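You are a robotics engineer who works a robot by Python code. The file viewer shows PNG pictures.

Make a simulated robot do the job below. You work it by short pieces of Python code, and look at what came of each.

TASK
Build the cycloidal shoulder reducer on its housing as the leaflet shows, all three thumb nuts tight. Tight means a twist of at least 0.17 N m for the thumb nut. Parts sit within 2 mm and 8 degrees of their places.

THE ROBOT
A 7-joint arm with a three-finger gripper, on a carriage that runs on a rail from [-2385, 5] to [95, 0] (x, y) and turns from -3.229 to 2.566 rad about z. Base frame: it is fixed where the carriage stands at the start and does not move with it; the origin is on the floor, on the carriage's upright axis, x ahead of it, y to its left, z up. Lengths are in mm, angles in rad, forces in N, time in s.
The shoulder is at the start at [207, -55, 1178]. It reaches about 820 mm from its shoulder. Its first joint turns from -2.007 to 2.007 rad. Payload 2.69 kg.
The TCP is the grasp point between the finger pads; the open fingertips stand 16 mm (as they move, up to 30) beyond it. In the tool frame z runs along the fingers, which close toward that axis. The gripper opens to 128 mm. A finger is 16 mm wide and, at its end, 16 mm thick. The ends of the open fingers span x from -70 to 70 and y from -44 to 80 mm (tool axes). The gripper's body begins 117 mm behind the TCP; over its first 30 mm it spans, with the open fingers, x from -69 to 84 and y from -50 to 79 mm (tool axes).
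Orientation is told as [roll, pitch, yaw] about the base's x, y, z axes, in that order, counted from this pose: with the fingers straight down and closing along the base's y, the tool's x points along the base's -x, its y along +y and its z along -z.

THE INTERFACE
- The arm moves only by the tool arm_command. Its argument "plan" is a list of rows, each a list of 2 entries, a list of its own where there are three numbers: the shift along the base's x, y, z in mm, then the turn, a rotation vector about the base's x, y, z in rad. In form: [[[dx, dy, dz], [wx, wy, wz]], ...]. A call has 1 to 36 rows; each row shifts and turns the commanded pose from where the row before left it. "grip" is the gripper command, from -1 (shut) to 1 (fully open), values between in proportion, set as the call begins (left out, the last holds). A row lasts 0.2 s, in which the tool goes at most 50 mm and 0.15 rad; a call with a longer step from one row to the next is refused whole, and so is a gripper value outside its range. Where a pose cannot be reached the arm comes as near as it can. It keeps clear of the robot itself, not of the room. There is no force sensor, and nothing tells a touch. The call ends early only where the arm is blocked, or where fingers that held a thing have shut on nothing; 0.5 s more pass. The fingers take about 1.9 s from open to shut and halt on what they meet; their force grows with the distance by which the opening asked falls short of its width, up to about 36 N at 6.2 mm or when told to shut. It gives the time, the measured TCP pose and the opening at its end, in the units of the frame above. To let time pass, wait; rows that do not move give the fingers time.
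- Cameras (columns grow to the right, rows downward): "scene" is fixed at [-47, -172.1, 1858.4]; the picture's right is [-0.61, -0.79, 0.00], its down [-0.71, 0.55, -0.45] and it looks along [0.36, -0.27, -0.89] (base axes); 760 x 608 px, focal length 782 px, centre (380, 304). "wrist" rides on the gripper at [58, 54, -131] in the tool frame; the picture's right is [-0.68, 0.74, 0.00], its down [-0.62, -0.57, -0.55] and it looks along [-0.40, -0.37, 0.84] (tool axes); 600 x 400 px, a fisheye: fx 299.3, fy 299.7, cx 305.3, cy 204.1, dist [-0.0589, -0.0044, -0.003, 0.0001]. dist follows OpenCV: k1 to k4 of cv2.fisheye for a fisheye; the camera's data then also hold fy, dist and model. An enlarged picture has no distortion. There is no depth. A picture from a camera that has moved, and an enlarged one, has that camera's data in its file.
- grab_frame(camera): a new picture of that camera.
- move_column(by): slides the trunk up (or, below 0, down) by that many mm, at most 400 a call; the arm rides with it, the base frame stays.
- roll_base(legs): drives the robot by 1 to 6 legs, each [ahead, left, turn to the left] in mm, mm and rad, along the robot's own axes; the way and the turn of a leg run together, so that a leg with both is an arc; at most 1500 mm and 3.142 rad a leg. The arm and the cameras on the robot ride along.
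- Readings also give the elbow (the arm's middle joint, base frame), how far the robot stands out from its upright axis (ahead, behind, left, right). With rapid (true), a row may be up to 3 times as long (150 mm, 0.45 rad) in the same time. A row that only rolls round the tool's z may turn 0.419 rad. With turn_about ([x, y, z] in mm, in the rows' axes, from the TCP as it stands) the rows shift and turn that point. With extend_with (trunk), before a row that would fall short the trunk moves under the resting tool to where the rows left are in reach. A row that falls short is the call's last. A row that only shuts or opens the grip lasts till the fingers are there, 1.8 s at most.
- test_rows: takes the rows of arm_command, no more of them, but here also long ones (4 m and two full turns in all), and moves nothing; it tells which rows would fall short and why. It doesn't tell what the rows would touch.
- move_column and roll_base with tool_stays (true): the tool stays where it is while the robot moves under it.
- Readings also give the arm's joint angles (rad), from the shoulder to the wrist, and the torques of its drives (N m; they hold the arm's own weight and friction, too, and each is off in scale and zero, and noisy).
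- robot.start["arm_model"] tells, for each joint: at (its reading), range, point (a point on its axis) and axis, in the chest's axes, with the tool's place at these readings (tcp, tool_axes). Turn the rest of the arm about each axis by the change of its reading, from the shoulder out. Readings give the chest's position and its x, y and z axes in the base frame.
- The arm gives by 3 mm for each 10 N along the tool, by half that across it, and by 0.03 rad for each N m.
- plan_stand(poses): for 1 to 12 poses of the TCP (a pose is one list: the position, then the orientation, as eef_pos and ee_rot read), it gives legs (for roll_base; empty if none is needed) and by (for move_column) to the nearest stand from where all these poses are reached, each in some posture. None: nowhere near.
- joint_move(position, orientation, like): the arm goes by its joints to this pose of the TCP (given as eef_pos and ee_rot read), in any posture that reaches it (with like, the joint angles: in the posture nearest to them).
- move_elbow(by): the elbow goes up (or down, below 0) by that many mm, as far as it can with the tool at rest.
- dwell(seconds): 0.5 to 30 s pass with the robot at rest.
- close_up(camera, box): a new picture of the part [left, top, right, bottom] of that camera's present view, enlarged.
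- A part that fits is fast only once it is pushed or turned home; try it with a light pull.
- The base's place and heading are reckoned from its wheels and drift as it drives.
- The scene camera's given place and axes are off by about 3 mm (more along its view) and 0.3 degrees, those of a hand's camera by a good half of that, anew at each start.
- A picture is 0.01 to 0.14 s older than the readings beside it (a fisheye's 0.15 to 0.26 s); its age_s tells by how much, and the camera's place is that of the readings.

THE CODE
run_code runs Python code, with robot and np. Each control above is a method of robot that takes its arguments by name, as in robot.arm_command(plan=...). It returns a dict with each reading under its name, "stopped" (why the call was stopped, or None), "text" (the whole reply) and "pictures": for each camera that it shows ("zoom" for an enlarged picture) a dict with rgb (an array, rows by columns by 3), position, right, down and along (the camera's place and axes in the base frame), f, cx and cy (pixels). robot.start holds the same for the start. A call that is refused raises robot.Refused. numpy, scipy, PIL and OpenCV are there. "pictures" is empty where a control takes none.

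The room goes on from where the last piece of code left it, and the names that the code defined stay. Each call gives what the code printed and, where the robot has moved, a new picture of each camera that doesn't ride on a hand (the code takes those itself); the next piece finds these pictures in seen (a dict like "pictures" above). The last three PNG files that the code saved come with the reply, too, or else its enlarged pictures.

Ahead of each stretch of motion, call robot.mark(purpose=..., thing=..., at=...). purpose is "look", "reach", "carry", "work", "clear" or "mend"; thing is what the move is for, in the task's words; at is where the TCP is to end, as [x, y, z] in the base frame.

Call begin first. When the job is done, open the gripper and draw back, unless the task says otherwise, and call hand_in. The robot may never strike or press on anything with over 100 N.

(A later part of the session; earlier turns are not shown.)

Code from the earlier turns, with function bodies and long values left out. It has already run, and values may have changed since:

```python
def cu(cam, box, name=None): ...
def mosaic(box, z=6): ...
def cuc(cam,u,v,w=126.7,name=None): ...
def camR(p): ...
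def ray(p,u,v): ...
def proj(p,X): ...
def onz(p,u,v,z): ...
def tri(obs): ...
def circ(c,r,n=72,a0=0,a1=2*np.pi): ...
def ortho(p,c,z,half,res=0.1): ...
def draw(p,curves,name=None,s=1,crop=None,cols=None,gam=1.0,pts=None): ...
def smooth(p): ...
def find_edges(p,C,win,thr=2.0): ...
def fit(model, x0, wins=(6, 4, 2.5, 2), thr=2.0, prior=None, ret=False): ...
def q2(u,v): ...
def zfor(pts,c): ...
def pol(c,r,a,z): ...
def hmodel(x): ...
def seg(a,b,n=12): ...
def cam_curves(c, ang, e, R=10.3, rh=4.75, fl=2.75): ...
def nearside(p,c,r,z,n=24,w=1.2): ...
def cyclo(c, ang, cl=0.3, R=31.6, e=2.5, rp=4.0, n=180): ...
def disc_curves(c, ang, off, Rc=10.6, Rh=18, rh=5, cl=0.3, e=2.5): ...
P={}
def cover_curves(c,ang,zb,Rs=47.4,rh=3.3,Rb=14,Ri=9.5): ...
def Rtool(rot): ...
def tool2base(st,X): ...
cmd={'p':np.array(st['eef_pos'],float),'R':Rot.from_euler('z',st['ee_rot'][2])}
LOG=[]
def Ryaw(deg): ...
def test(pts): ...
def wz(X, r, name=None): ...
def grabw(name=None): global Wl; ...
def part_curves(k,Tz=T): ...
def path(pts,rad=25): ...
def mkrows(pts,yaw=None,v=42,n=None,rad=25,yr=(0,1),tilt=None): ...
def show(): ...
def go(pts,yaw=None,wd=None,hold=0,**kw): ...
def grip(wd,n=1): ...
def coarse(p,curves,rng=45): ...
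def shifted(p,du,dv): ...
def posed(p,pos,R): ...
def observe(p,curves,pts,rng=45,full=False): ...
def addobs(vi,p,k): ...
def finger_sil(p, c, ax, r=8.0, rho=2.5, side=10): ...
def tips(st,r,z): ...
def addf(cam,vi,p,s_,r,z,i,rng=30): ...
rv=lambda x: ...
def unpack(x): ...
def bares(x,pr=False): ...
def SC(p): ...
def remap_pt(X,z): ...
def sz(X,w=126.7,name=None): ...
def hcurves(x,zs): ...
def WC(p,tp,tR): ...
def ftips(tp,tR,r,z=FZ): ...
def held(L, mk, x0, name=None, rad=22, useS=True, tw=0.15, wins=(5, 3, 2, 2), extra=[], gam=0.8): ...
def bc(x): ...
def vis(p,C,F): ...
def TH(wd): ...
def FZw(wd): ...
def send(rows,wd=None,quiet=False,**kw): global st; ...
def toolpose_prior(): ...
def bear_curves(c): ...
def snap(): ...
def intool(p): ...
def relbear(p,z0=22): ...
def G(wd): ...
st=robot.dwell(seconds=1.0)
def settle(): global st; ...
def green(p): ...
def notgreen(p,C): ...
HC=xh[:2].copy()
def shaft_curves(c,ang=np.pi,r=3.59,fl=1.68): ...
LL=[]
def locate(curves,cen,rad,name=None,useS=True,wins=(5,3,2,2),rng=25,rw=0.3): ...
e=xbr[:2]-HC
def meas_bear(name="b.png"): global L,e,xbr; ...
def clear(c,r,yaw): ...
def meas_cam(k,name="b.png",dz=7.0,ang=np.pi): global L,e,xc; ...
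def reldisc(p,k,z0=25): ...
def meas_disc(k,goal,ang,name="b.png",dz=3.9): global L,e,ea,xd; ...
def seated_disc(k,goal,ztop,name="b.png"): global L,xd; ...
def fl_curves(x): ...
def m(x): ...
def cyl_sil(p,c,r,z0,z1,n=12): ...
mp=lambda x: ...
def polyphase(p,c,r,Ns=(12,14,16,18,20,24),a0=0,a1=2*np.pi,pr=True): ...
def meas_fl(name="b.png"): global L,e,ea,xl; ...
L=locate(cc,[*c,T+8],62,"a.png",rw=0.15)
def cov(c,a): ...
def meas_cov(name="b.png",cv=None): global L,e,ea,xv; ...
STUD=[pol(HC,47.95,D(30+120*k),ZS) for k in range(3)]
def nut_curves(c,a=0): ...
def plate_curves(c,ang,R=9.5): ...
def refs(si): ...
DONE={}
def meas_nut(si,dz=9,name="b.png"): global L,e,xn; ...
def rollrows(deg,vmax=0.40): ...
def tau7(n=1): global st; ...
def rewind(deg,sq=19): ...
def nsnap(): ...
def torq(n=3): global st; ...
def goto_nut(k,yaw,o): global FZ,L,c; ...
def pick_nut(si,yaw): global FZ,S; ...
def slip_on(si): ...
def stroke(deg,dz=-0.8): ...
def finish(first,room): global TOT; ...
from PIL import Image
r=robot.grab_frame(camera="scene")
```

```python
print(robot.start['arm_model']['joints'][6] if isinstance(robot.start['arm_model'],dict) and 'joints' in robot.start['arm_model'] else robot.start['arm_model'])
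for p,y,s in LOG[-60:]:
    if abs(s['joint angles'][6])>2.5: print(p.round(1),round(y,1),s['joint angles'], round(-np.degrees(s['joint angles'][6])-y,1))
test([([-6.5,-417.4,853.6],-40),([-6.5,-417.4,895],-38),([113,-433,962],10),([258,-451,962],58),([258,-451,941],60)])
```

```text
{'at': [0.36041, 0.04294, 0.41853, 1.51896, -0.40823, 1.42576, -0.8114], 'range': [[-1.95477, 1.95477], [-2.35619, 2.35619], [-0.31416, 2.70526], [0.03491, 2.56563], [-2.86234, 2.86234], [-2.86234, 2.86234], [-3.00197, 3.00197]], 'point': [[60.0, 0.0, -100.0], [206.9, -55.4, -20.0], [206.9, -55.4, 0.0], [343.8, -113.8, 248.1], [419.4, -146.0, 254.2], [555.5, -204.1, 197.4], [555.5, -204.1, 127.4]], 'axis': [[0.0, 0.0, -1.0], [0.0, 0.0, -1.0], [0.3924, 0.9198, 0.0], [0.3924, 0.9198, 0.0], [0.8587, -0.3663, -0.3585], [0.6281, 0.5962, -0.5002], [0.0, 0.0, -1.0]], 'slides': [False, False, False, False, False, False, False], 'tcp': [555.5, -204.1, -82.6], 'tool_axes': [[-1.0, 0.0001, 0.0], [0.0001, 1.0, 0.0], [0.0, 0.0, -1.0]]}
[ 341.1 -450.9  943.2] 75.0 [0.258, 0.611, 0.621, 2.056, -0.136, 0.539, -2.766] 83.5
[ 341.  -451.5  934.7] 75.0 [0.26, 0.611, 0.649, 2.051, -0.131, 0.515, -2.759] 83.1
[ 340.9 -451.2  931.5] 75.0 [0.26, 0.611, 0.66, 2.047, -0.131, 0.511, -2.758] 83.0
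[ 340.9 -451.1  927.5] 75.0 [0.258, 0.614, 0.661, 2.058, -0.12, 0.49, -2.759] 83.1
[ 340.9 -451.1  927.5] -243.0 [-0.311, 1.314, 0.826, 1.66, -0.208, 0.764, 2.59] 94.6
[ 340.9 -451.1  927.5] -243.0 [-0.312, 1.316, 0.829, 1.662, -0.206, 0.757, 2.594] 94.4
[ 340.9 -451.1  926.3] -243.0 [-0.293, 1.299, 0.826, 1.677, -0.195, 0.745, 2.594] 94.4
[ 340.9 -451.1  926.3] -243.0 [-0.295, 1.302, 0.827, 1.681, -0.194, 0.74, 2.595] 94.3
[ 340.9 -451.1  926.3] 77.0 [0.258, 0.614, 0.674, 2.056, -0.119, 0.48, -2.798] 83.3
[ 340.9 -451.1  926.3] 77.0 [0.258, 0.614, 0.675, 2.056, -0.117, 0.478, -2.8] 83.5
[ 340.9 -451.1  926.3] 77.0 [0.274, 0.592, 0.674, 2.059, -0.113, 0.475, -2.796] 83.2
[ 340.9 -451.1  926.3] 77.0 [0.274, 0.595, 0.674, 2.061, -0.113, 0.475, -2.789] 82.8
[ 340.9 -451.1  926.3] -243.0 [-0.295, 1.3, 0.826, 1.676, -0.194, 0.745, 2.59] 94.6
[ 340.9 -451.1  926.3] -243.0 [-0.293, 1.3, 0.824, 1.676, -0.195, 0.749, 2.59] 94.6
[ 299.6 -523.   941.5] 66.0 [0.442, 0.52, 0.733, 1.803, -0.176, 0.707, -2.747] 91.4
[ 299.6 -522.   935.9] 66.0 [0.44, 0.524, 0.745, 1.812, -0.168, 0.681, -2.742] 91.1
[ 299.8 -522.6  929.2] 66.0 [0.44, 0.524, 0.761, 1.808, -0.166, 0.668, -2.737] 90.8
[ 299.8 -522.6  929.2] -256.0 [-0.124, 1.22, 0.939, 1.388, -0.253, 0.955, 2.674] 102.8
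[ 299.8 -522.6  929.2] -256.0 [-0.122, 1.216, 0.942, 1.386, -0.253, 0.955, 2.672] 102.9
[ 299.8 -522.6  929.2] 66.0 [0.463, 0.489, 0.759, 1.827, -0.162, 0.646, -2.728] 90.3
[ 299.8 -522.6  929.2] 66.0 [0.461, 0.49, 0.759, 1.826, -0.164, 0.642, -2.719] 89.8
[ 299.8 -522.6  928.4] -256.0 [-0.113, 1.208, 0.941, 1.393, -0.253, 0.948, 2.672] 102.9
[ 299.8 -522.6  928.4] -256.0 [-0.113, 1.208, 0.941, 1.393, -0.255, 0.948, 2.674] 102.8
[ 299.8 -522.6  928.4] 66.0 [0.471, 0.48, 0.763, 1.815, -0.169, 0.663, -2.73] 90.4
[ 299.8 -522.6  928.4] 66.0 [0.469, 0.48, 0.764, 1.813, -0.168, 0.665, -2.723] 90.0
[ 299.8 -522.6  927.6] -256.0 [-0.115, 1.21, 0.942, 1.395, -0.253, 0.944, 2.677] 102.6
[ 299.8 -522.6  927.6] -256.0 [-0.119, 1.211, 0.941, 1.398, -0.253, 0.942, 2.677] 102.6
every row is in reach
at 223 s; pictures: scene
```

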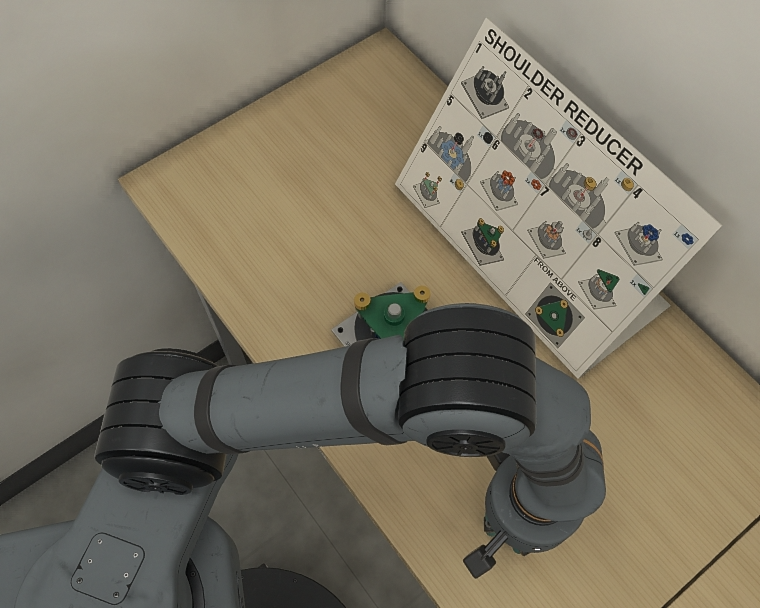

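```python
pick_nut(1,62)
meas_nut(1,10)
```

```text
t 223.9 cmd [  -6.53 -417.37  853.65] -40.0 meas [-6.3, -418.8, 853.6] [-0.001, -0.003] -40.28 w 29.5 
   q [0.532, 1.323, 0.932, 1.922, -0.07, 0.333, -1.702] tau [1.63, -0.28, -8.38, -2.1, 0.11, -0.05, 0.36] chest 1204.4
t 225.3 cmd [  -6.53 -417.37  853.65] -40.0 meas [-6.5, -418.6, 853.6] [-0.001, -0.003] -40.28 w 21.9 
   q [0.532, 1.323, 0.932, 1.922, -0.07, 0.333, -1.703] tau [0.75, -0.47, -8.18, -2.48, -0.07, -0.02, 0.35] chest 1204.4
t 229.2 cmd [ 258.06 -451.09  941.5 ] 62.0 meas [258.8, -450.7, 941.0] [-0.003, -0.003] 61.82 w 21.9 
   q [0.264, 0.862, 0.588, 2.105, -0.12, 0.52, -2.801] tau [0.69, -0.4, -6.95, -3.05, -0.12, -0.01, 0.41] chest 1196.2
  n 92 med 0.61 inl 0.55
  n 282 med 0.26 inl 0.8
tip [ 259.06 -450.69  912.5 ] tip-cmd [ 1.    0.41 -0.25] rot-cmd mrad [-5.2 -4.1 -7.5] corr [ 0.55 -0.58 -0.16 -5.47  0.01 -3.55] fing [18.6  28.81]
  n 78 med 0.24 inl 0.82
held [ 259.14 -450.51  922.12] ang 0.0 tilt [-7.6 -3.2] rel tip [0.08 0.18 9.62]
err [-0.22  -0.011] tip err [-0.3   -0.194] bottom z 908.1190874945408
at 230 s; pictures: scene, a.png, b.png
```

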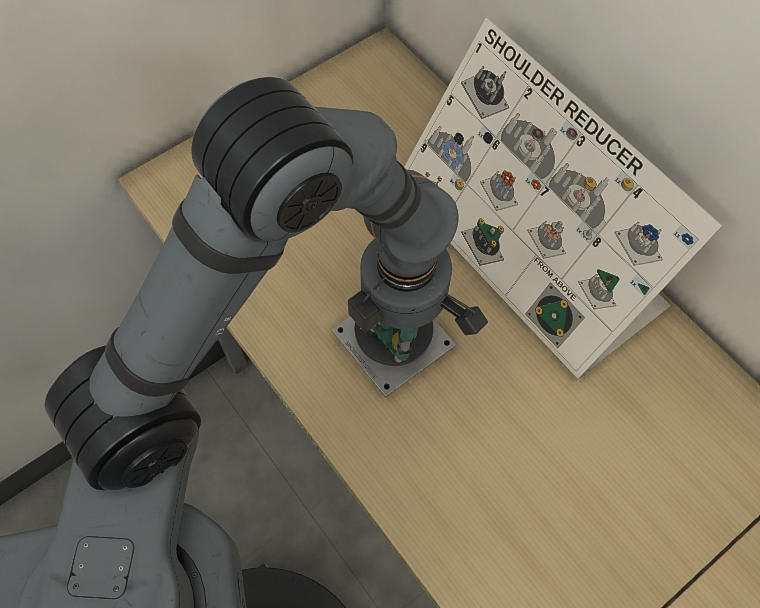

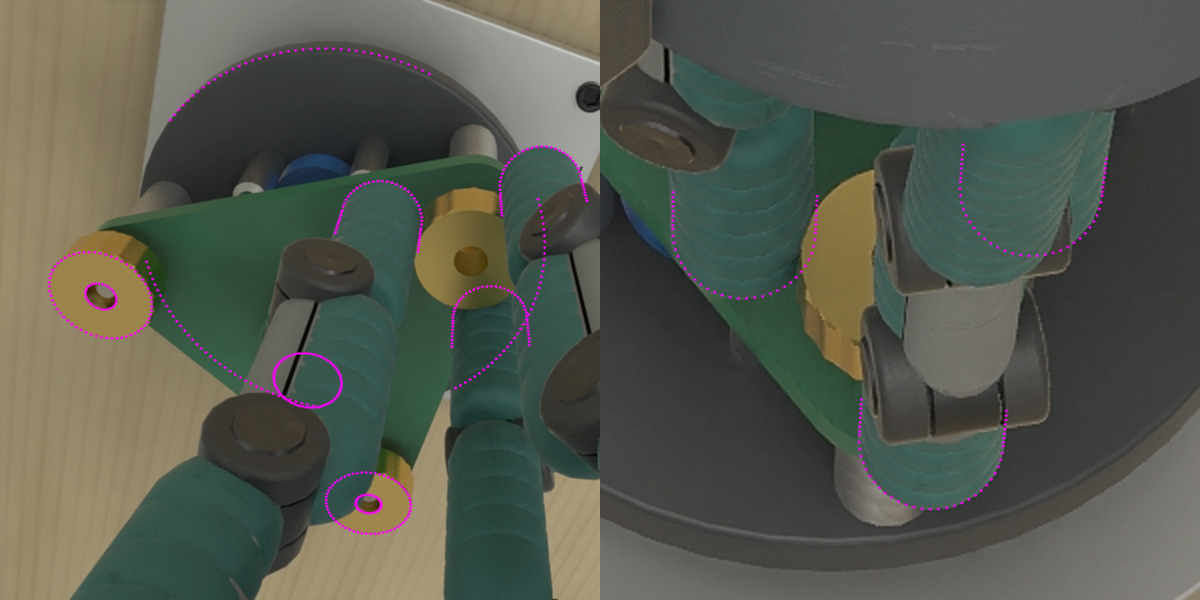

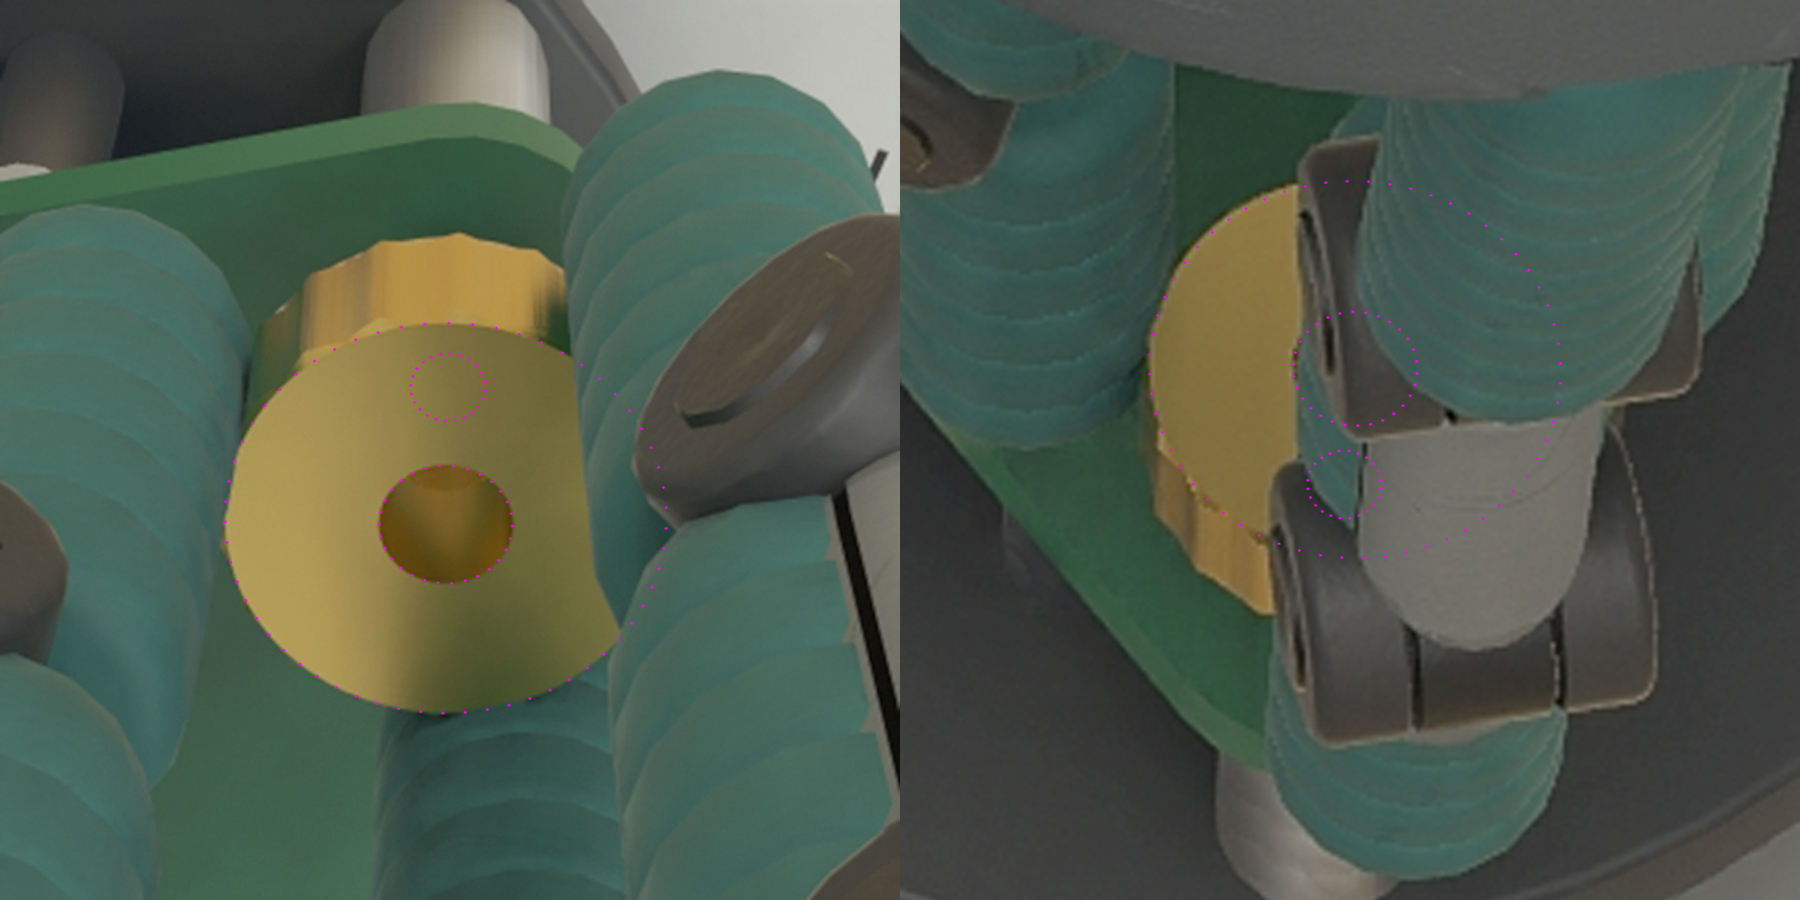

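```python
z0=xn[2];dzn=xn[2]-L['tip'][2]
send([[[float(-0.85*e[0]),float(-0.85*e[1]),-0.6],[0,0,0]]]+[[[0,0,z],[0,0,0]] for z in (-1.0,-1.5,float(-(z0-917.0-3.1)/2),float(-(z0-917.0-3.1)/2))])
meas_nut(1,dzn)
if xn[2]<919 and np.linalg.norm(e)<1.0:
    go([cmd['p']+[-0.6*e[0],-0.6*e[1],910.0-xn[2]]],v=3)
    meas_nut(1,dzn)
    print(robot.test_rows(plan=rollrows(-322,0.38))['text'])
```

```text
t 230.9 cmd [ 258.25 -451.08  936.38] 62.0 meas [258.6, -449.9, 936.8] [-0.004, -0.002] 61.82 w 21.9 
   q [0.262, 0.867, 0.6, 2.112, -0.115, 0.496, -2.798] tau [0.92, -0.6, -6.51, -2.73, 0.05, 0.15, 0.31] chest 1196.2
  n 94 med 0.65 inl 0.54
  n 299 med 0.25 inl 0.8
tip [ 259.09 -449.83  907.58] tip-cmd [ 0.85  1.25 -0.05] rot-cmd mrad [ -7.4 -10.   -3.3] corr [-0.09 -0.16 -0.   -6.42 -6.16  0.58] fing [18.64 28.8 ]
  n 78 med 0.22 inl 0.86
held [ 259.12 -449.63  917.2 ] ang -0.0 tilt [-15.6 -10.1] rel tip [0.02 0.21 9.62]
err [-0.244  0.865] tip err [-0.268  0.659] bottom z 903.2019724448844
t 232.3 cmd [ 258.39 -451.6   929.18] 62.0 meas [258.2, -450.9, 931.7] [-0.004, -0.003] 61.82 w 21.9 
   q [0.264, 0.866, 0.621, 2.105, -0.108, 0.482, -2.796] tau [1.05, -0.54, -5.72, -1.91, -0.27, -0.08, 0.38] chest 1196.4
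  n 95 med 0.63 inl 0.54
  n 315 med 0.24 inl 0.83
tip [ 259.27 -450.56  902.16] tip-cmd [0.88 1.04 1.73] rot-cmd mrad [ -6.3 -12.1  -3.5] corr [ 0.96  0.23 -0.5  -6.64 -6.86 -0.05] fing [18.65 28.76]
  n 78 med 0.21 inl 0.82
held [ 259.35 -450.43  911.53] ang 0.0 tilt [-0.4 -8.7] rel tip [0.08 0.13 9.37]
err [-0.006  0.059] tip err [-0.09  -0.069] bottom z 897.5277497558666
every row is in reach
at 233 s; pictures: scene, a.png, b.png
```

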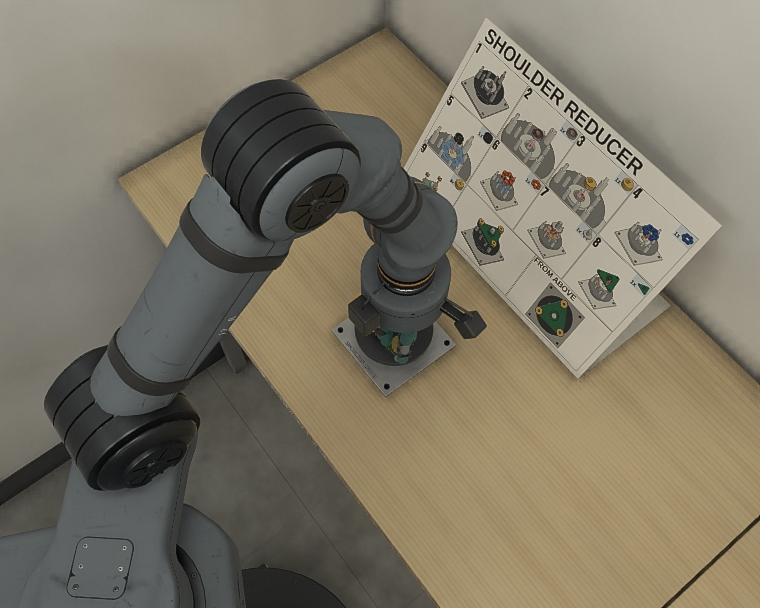

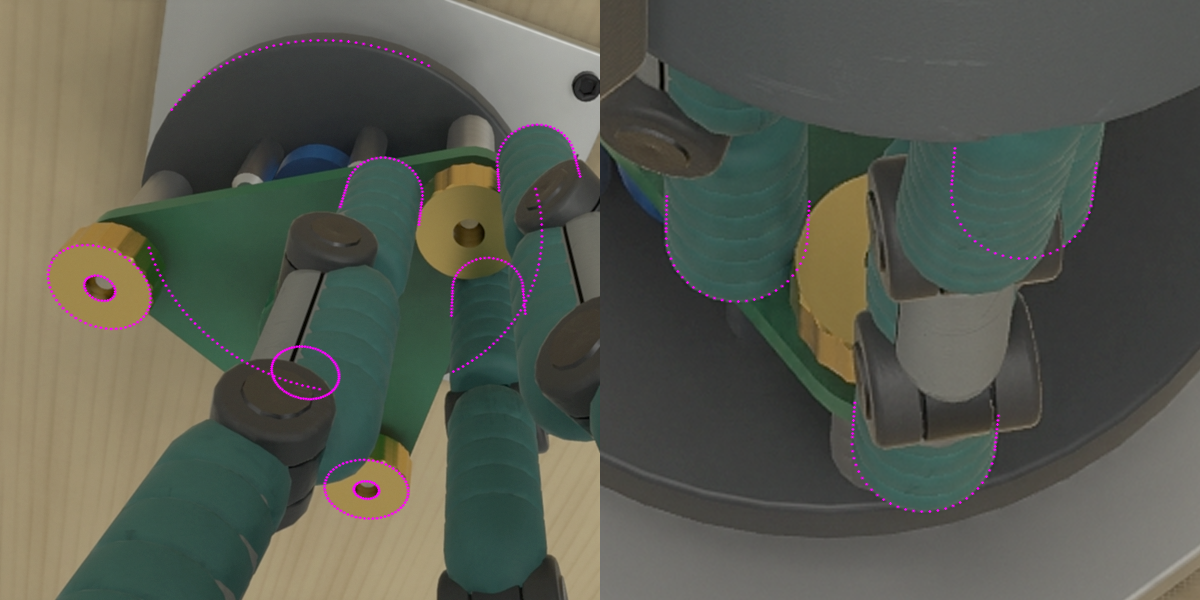

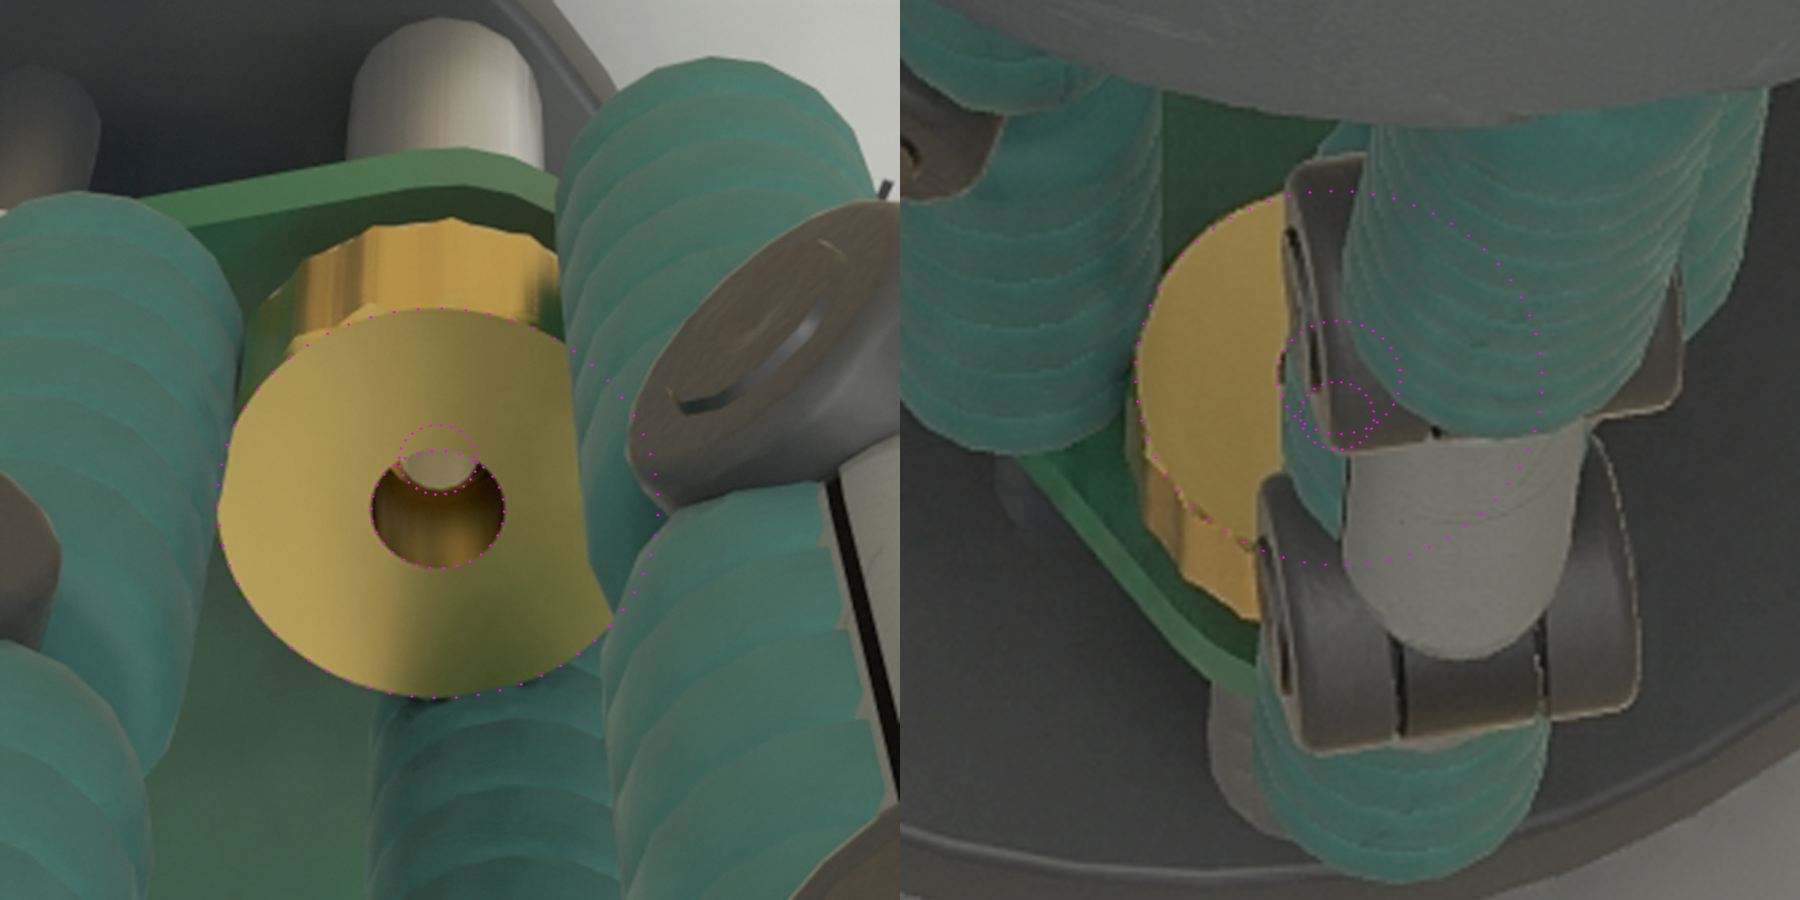

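```python
robot.mark(purpose="work",thing="thumb nut",at=[float(STUD[1][0]),float(STUD[1][1]),928.0])
send(rollrows(-322,0.38));TOT=322
print('torque',st['joint torques'][6]-0.33)
meas_nut(1,9.5)
```

```text
t 236.6 cmd [ 258.39 -451.6   929.18] -260.0 meas [258.6, -450.5, 930.5] [-0.002, -0.004] 99.69 w 21.9 
   q [-0.236, 1.449, 0.78, 1.73, -0.19, 0.738, 2.686] tau [0.97, -0.37, -7.69, -3.21, -0.09, 0.01, 0.37] chest 1198.1
torque 0.03999999999999998
  n 99 med 0.75 inl 0.44
  n 404 med 0.29 inl 0.74
tip [ 259.45 -450.62  901.21] tip-cmd [1.06 0.98 0.79] rot-cmd mrad [ 0.3 -3.1 -5.8] corr [-0.52 -0.43 -0.41 -3.38 -1.04  0.19] fing [18.61 28.75]
  n 75 med 0.21 inl 0.88
held [ 259.5  -450.52  910.87] ang 0.0 tilt [ 0.7 -1.2] rel tip [0.05 0.1  9.66]
err [ 0.138 -0.023] tip err [ 0.09  -0.126] bottom z 896.8710610254598
at 237 s; pictures: scene, a.png, b.png
```

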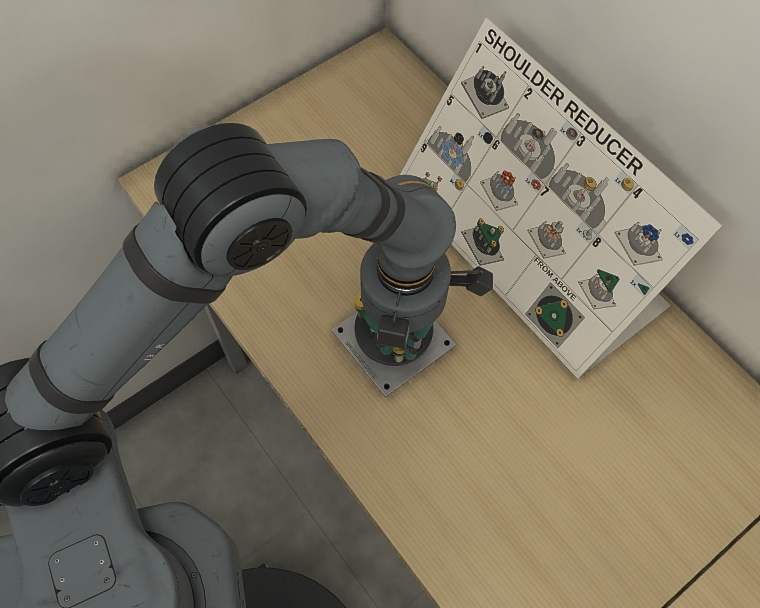

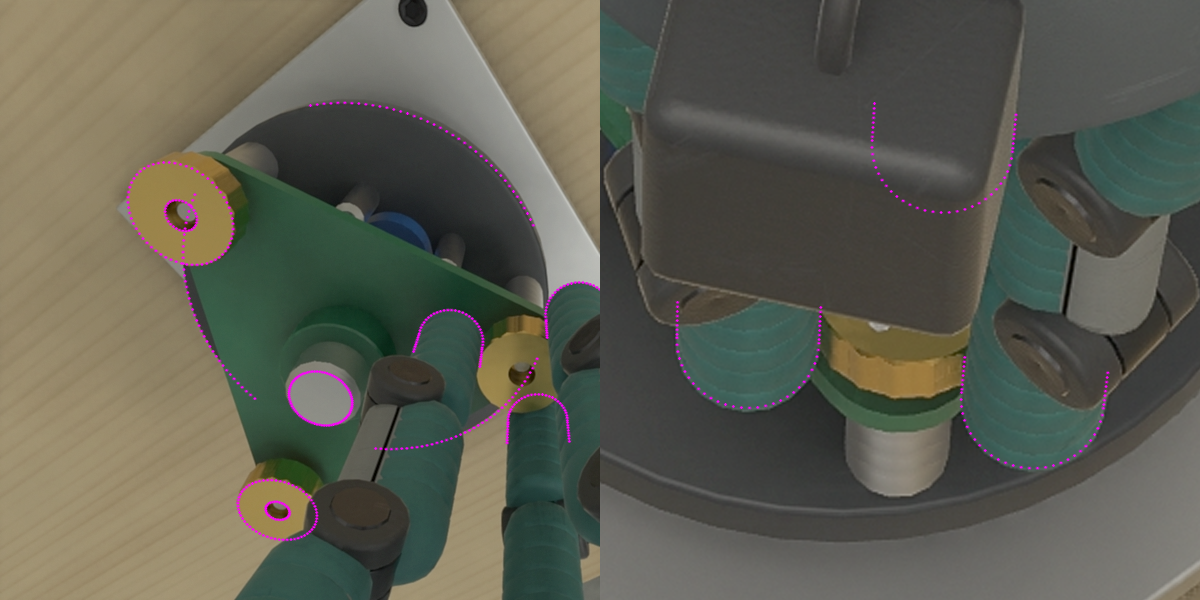

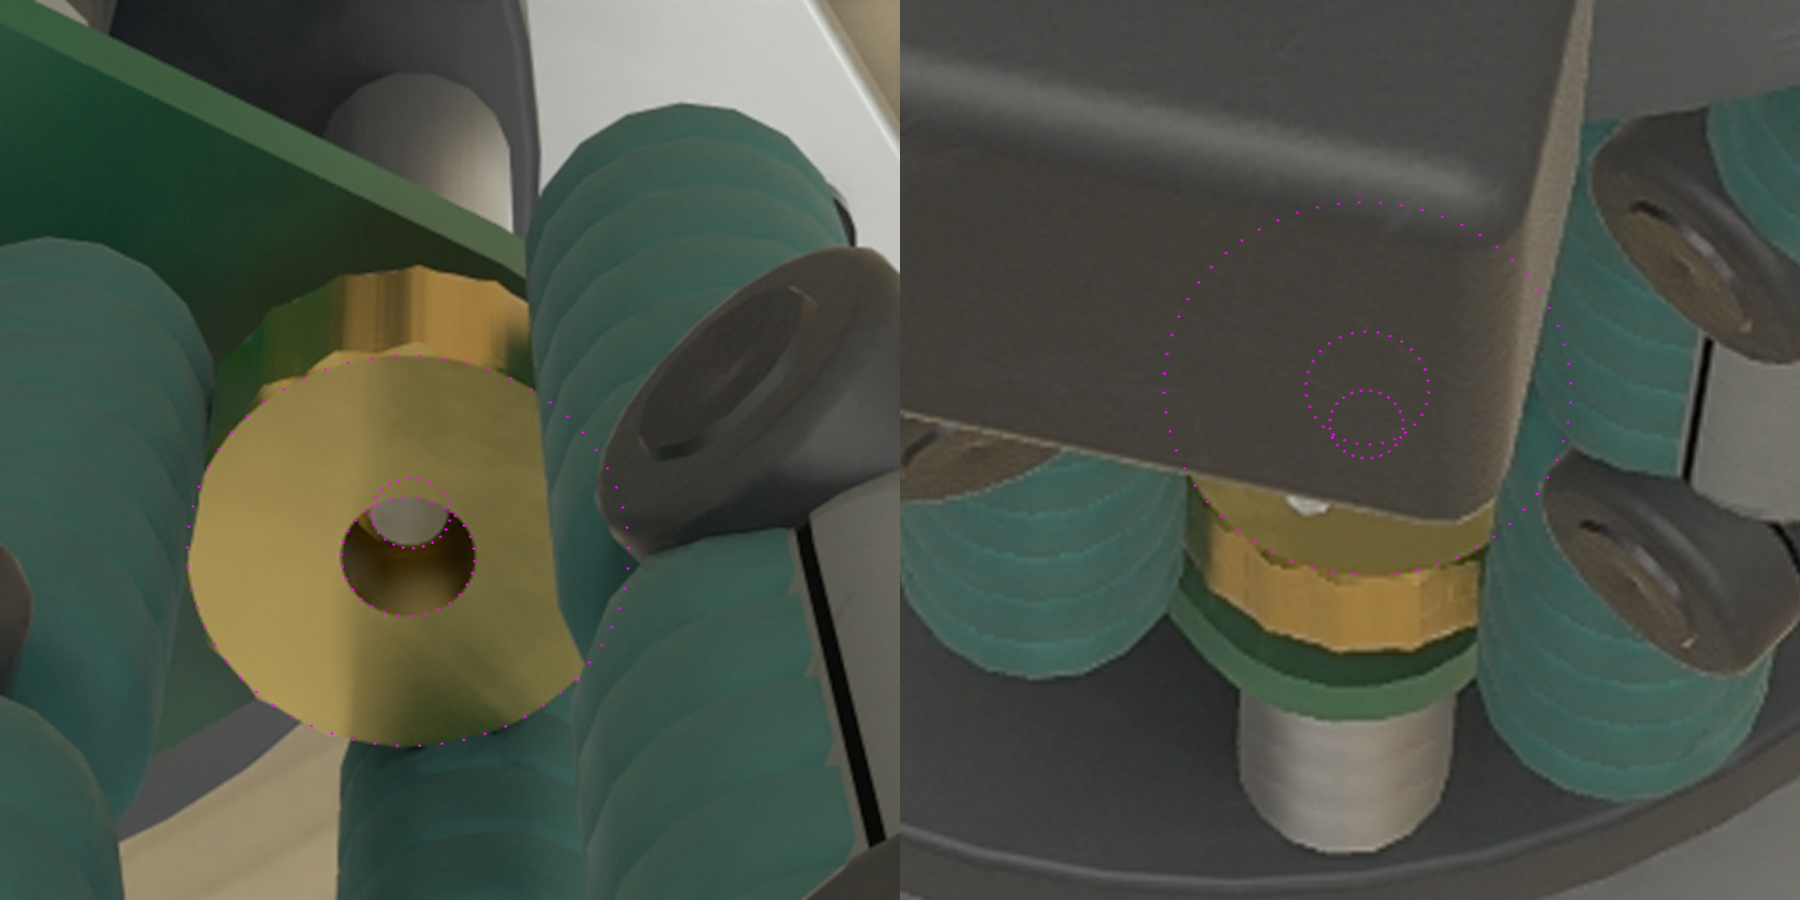

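```python
for i in range(2):
    rewind(322);stroke(322);TOT+=322
    t=st['joint torques'][6]-0.33;print(TOT,'torque',round(t,2))
    if t>0.2: break
meas_nut(1,9.8)
```

```text
t 237.6 cmd [ 258.39 -451.6   929.18] -260.0 meas [258.6, -450.7, 929.1] [-0.003, -0.004] 99.58 w 29.0 
   q [-0.236, 1.447, 0.784, 1.728, -0.19, 0.737, 2.691] tau [1.18, -0.63, -8.62, -4.26, 0.0, -0.06, 0.26] chest 1198.0
t 241.3 cmd [ 258.39 -451.6   929.18] 62.0 meas [259.1, -453.4, 930.8] [0.002, -0.005] 62.28 w 29.0 
   q [0.232, 0.901, 0.637, 2.08, -0.124, 0.497, -2.8] tau [1.19, -0.95, -7.01, -3.25, 0.06, 0.12, 0.32] chest 1197.8
t 242.0 cmd [ 258.39 -451.6   929.18] 62.0 meas [258.9, -451.1, 929.4] [0.006, -0.009] 61.71 w 22.0 
   q [0.234, 0.899, 0.641, 2.077, -0.129, 0.503, -2.789] tau [1.2, -1.17, -7.09, -4.99, 0.18, -0.66, 0.38] chest 1197.8
t 246.0 cmd [ 258.39 -451.6   928.38] -260.0 meas [257.7, -451.2, 928.3] [-0.003, -0.007] 99.92 w 21.7 
   q [-0.213, 1.422, 0.778, 1.744, -0.19, 0.73, 2.688] tau [1.23, -0.09, -8.73, -4.43, -0.09, -0.03, 0.36] chest 1197.8
644 torque 0.03
t 246.5 cmd [ 258.39 -451.6   928.38] -260.0 meas [257.7, -451.3, 928.3] [-0.003, -0.007] 99.92 w 28.9 
   q [-0.213, 1.422, 0.778, 1.744, -0.19, 0.728, 2.688] tau [1.73, -0.79, -8.73, -4.07, -0.05, 0.0, 0.28] chest 1197.8
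t 250.1 cmd [ 258.39 -451.6   928.38] 62.0 meas [259.0, -451.5, 928.2] [0.002, -0.005] 62.34 w 28.9 
   q [0.26, 0.862, 0.635, 2.098, -0.122, 0.478, -2.78] tau [1.81, -0.89, -7.0, -3.2, -0.13, 0.1, 0.36] chest 1197.8
t 251.0 cmd [ 258.39 -451.6   928.38] 62.0 meas [257.9, -449.8, 927.8] [0.003, -0.006] 61.65 w 22.2 
   q [0.26, 0.866, 0.635, 2.1, -0.119, 0.475, -2.78] tau [-0.41, -1.57, -7.31, -4.17, 0.23, -0.4, 0.4] chest 1197.8
t 255.0 cmd [ 258.39 -451.6   927.58] -260.0 meas [257.6, -450.4, 926.8] [-0.001, -0.002] 99.92 w 21.9 
   q [-0.22, 1.431, 0.78, 1.747, -0.183, 0.717, 2.688] tau [-0.33, -1.08, -9.16, -3.81, 0.37, 0.54, 0.39] chest 1196.7
966 torque 0.06
  n 96 med 0.62 inl 0.56
  n 401 med 0.26 inl 0.72
tip [ 259.42 -450.72  898.04] tip-cmd [ 1.03  0.89 -0.79] rot-cmd mrad [ 0.9 -3.8  0.9] corr [ 0.86 -0.49  0.09  0.04 -2.91  0.9 ] fing [18.68 28.61]
  n 79 med 0.22 inl 0.82
held [ 259.46 -450.54  909.07] ang -0.0 tilt [ 0.2 -5.9] rel tip [ 0.04  0.17 11.03]
err [ 0.097 -0.051] tip err [ 0.06  -0.222] bottom z 895.0659526928964
at 255 s; pictures: scene, a.png, b.png
```

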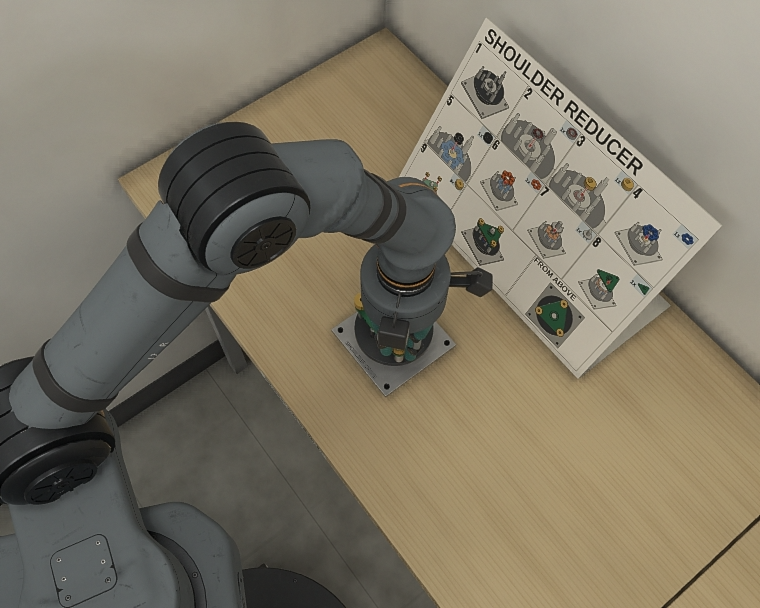

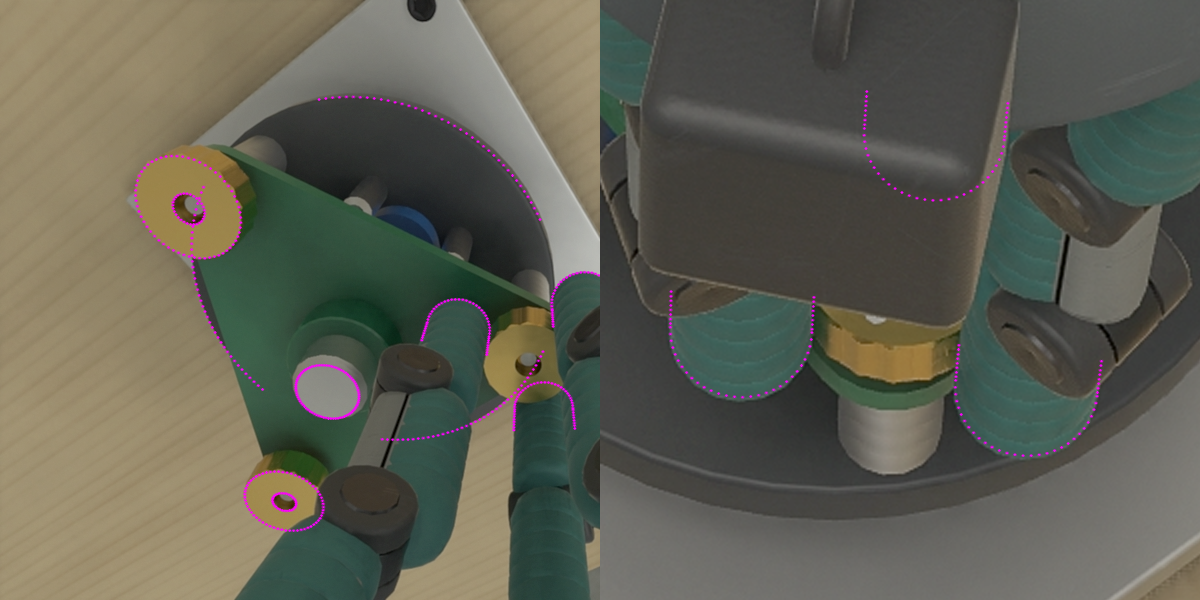

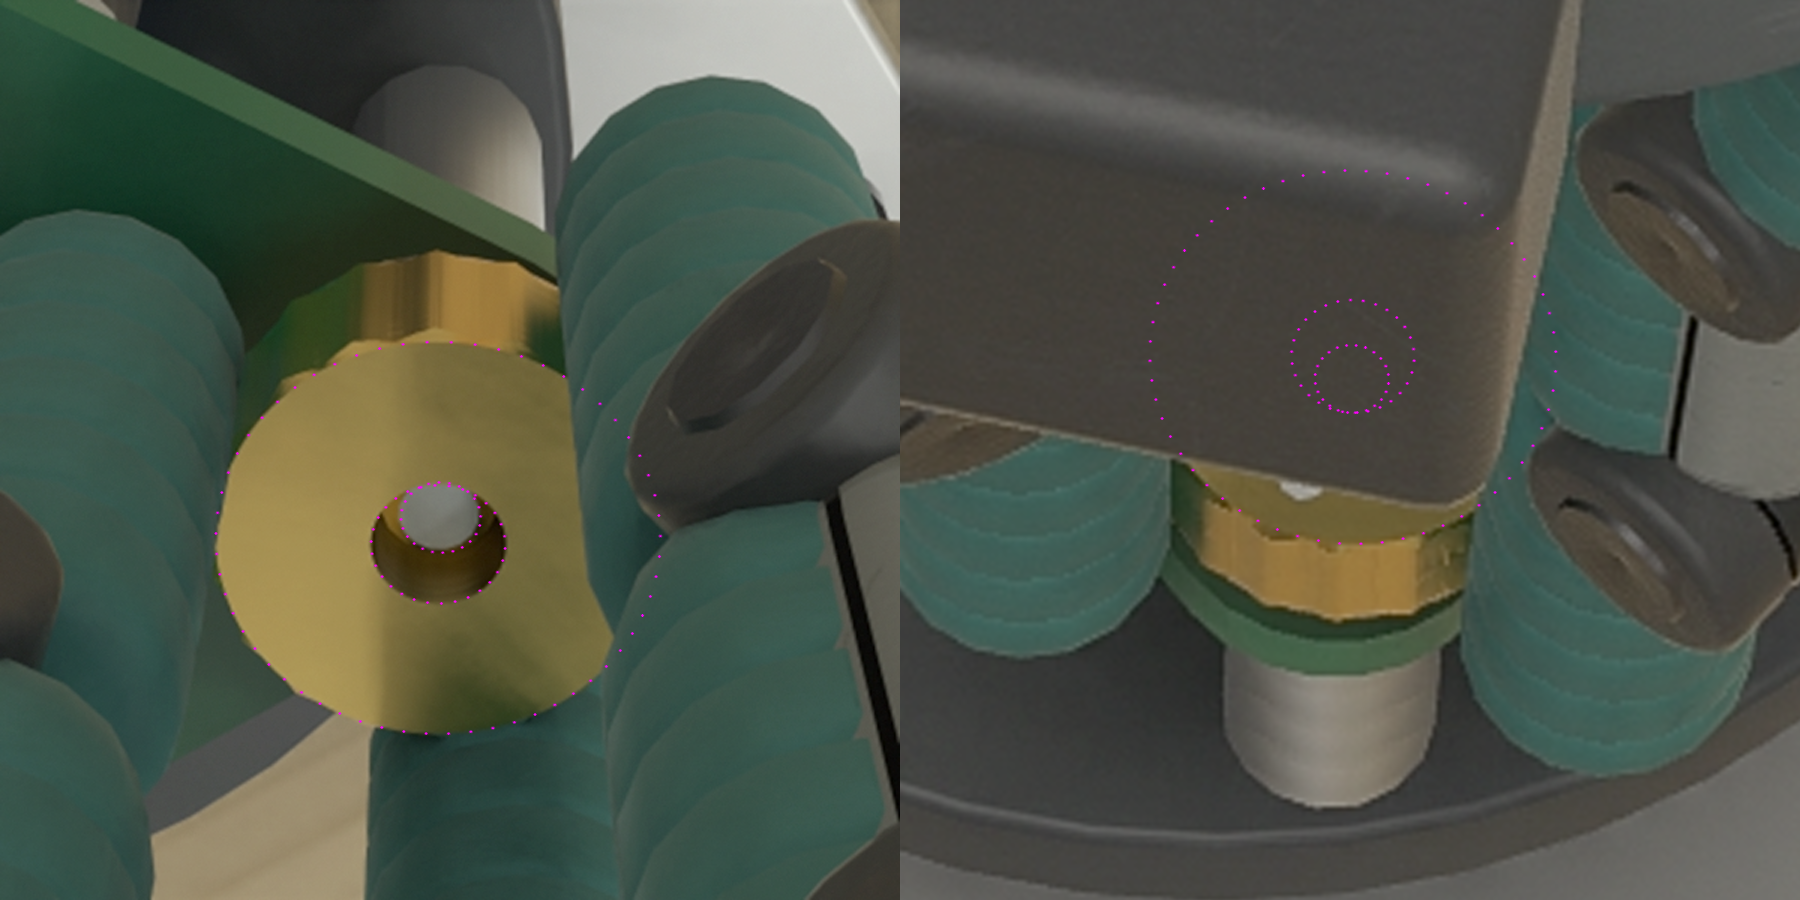

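```python
rewind(240,17.3)
finish(130,235)
print(TOT,'torque',round(st['joint torques'][6]-0.33,2))
v=torq(2)
n0=nsnap()
meas_nut(1,10.5)
```

```text
t 256.1 cmd [ 258.39 -451.6   927.58] -260.0 meas [259.7, -451.0, 928.0] [-0.001, -0.002] 100.04 w 29.1 
   q [-0.222, 1.431, 0.777, 1.749, -0.185, 0.717, 2.688] tau [1.41, -1.02, -8.21, -4.56, -0.04, 0.03, 0.3] chest 1196.7
t 258.9 cmd [ 258.39 -451.6   927.58] -20.0 meas [258.8, -451.9, 927.3] [-0.004, -0.008] -20.0 w 29.1 
   q [0.072, 1.107, 0.682, 1.988, -0.124, 0.541, -1.435] tau [1.5, -0.73, -7.49, -2.96, 0.01, -0.08, 0.33] chest 1199.1
t 259.8 cmd [ 258.39 -451.6   927.58] -20.0 meas [258.2, -451.1, 927.6] [-0.001, -0.006] -19.88 w 21.9 
   q [0.073, 1.105, 0.684, 1.986, -0.126, 0.546, -1.436] tau [1.15, -0.82, -7.73, -5.03, 0.07, -0.78, 0.35] chest 1199.1
t 261.8 cmd [ 258.39 -451.6   927.58] -150.0 meas [258.4, -451.2, 927.4] [-0.004, -0.004] -149.43 w 21.9 
   q [-0.101, 1.297, 0.74, 1.848, -0.176, 0.644, 0.805] tau [-0.58, -1.31, -8.94, -4.43, 1.08, 0.15, 0.63] chest 1199.0
1116 torque 0.48 w 22.9 lag 0.74
1116 torque 0.48
   wrist torque [0.48 0.41 0.17] mean 0.353 yaw lag 0.29
  n 94 med 0.6 inl 0.6
  n 462 med 0.43 inl 0.7
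tip [ 259.47 -450.68  898.65] tip-cmd [ 1.08  0.92 -0.17] rot-cmd mrad [5.5 2.6 4.1] corr [ 0.09  0.29 -0.03  0.02 -0.82  1.09] fing [18.8  28.99]
  n 97 med 0.25 inl 0.95
held [ 259.35 -450.63  908.9 ] ang -0.0 tilt [0.4 4.3] rel tip [-0.12  0.05 10.24]
err [-0.005 -0.136] tip err [ 0.112 -0.19 ] bottom z 894.8981250388853
at 264 s; pictures: scene, a.png, b.png
```

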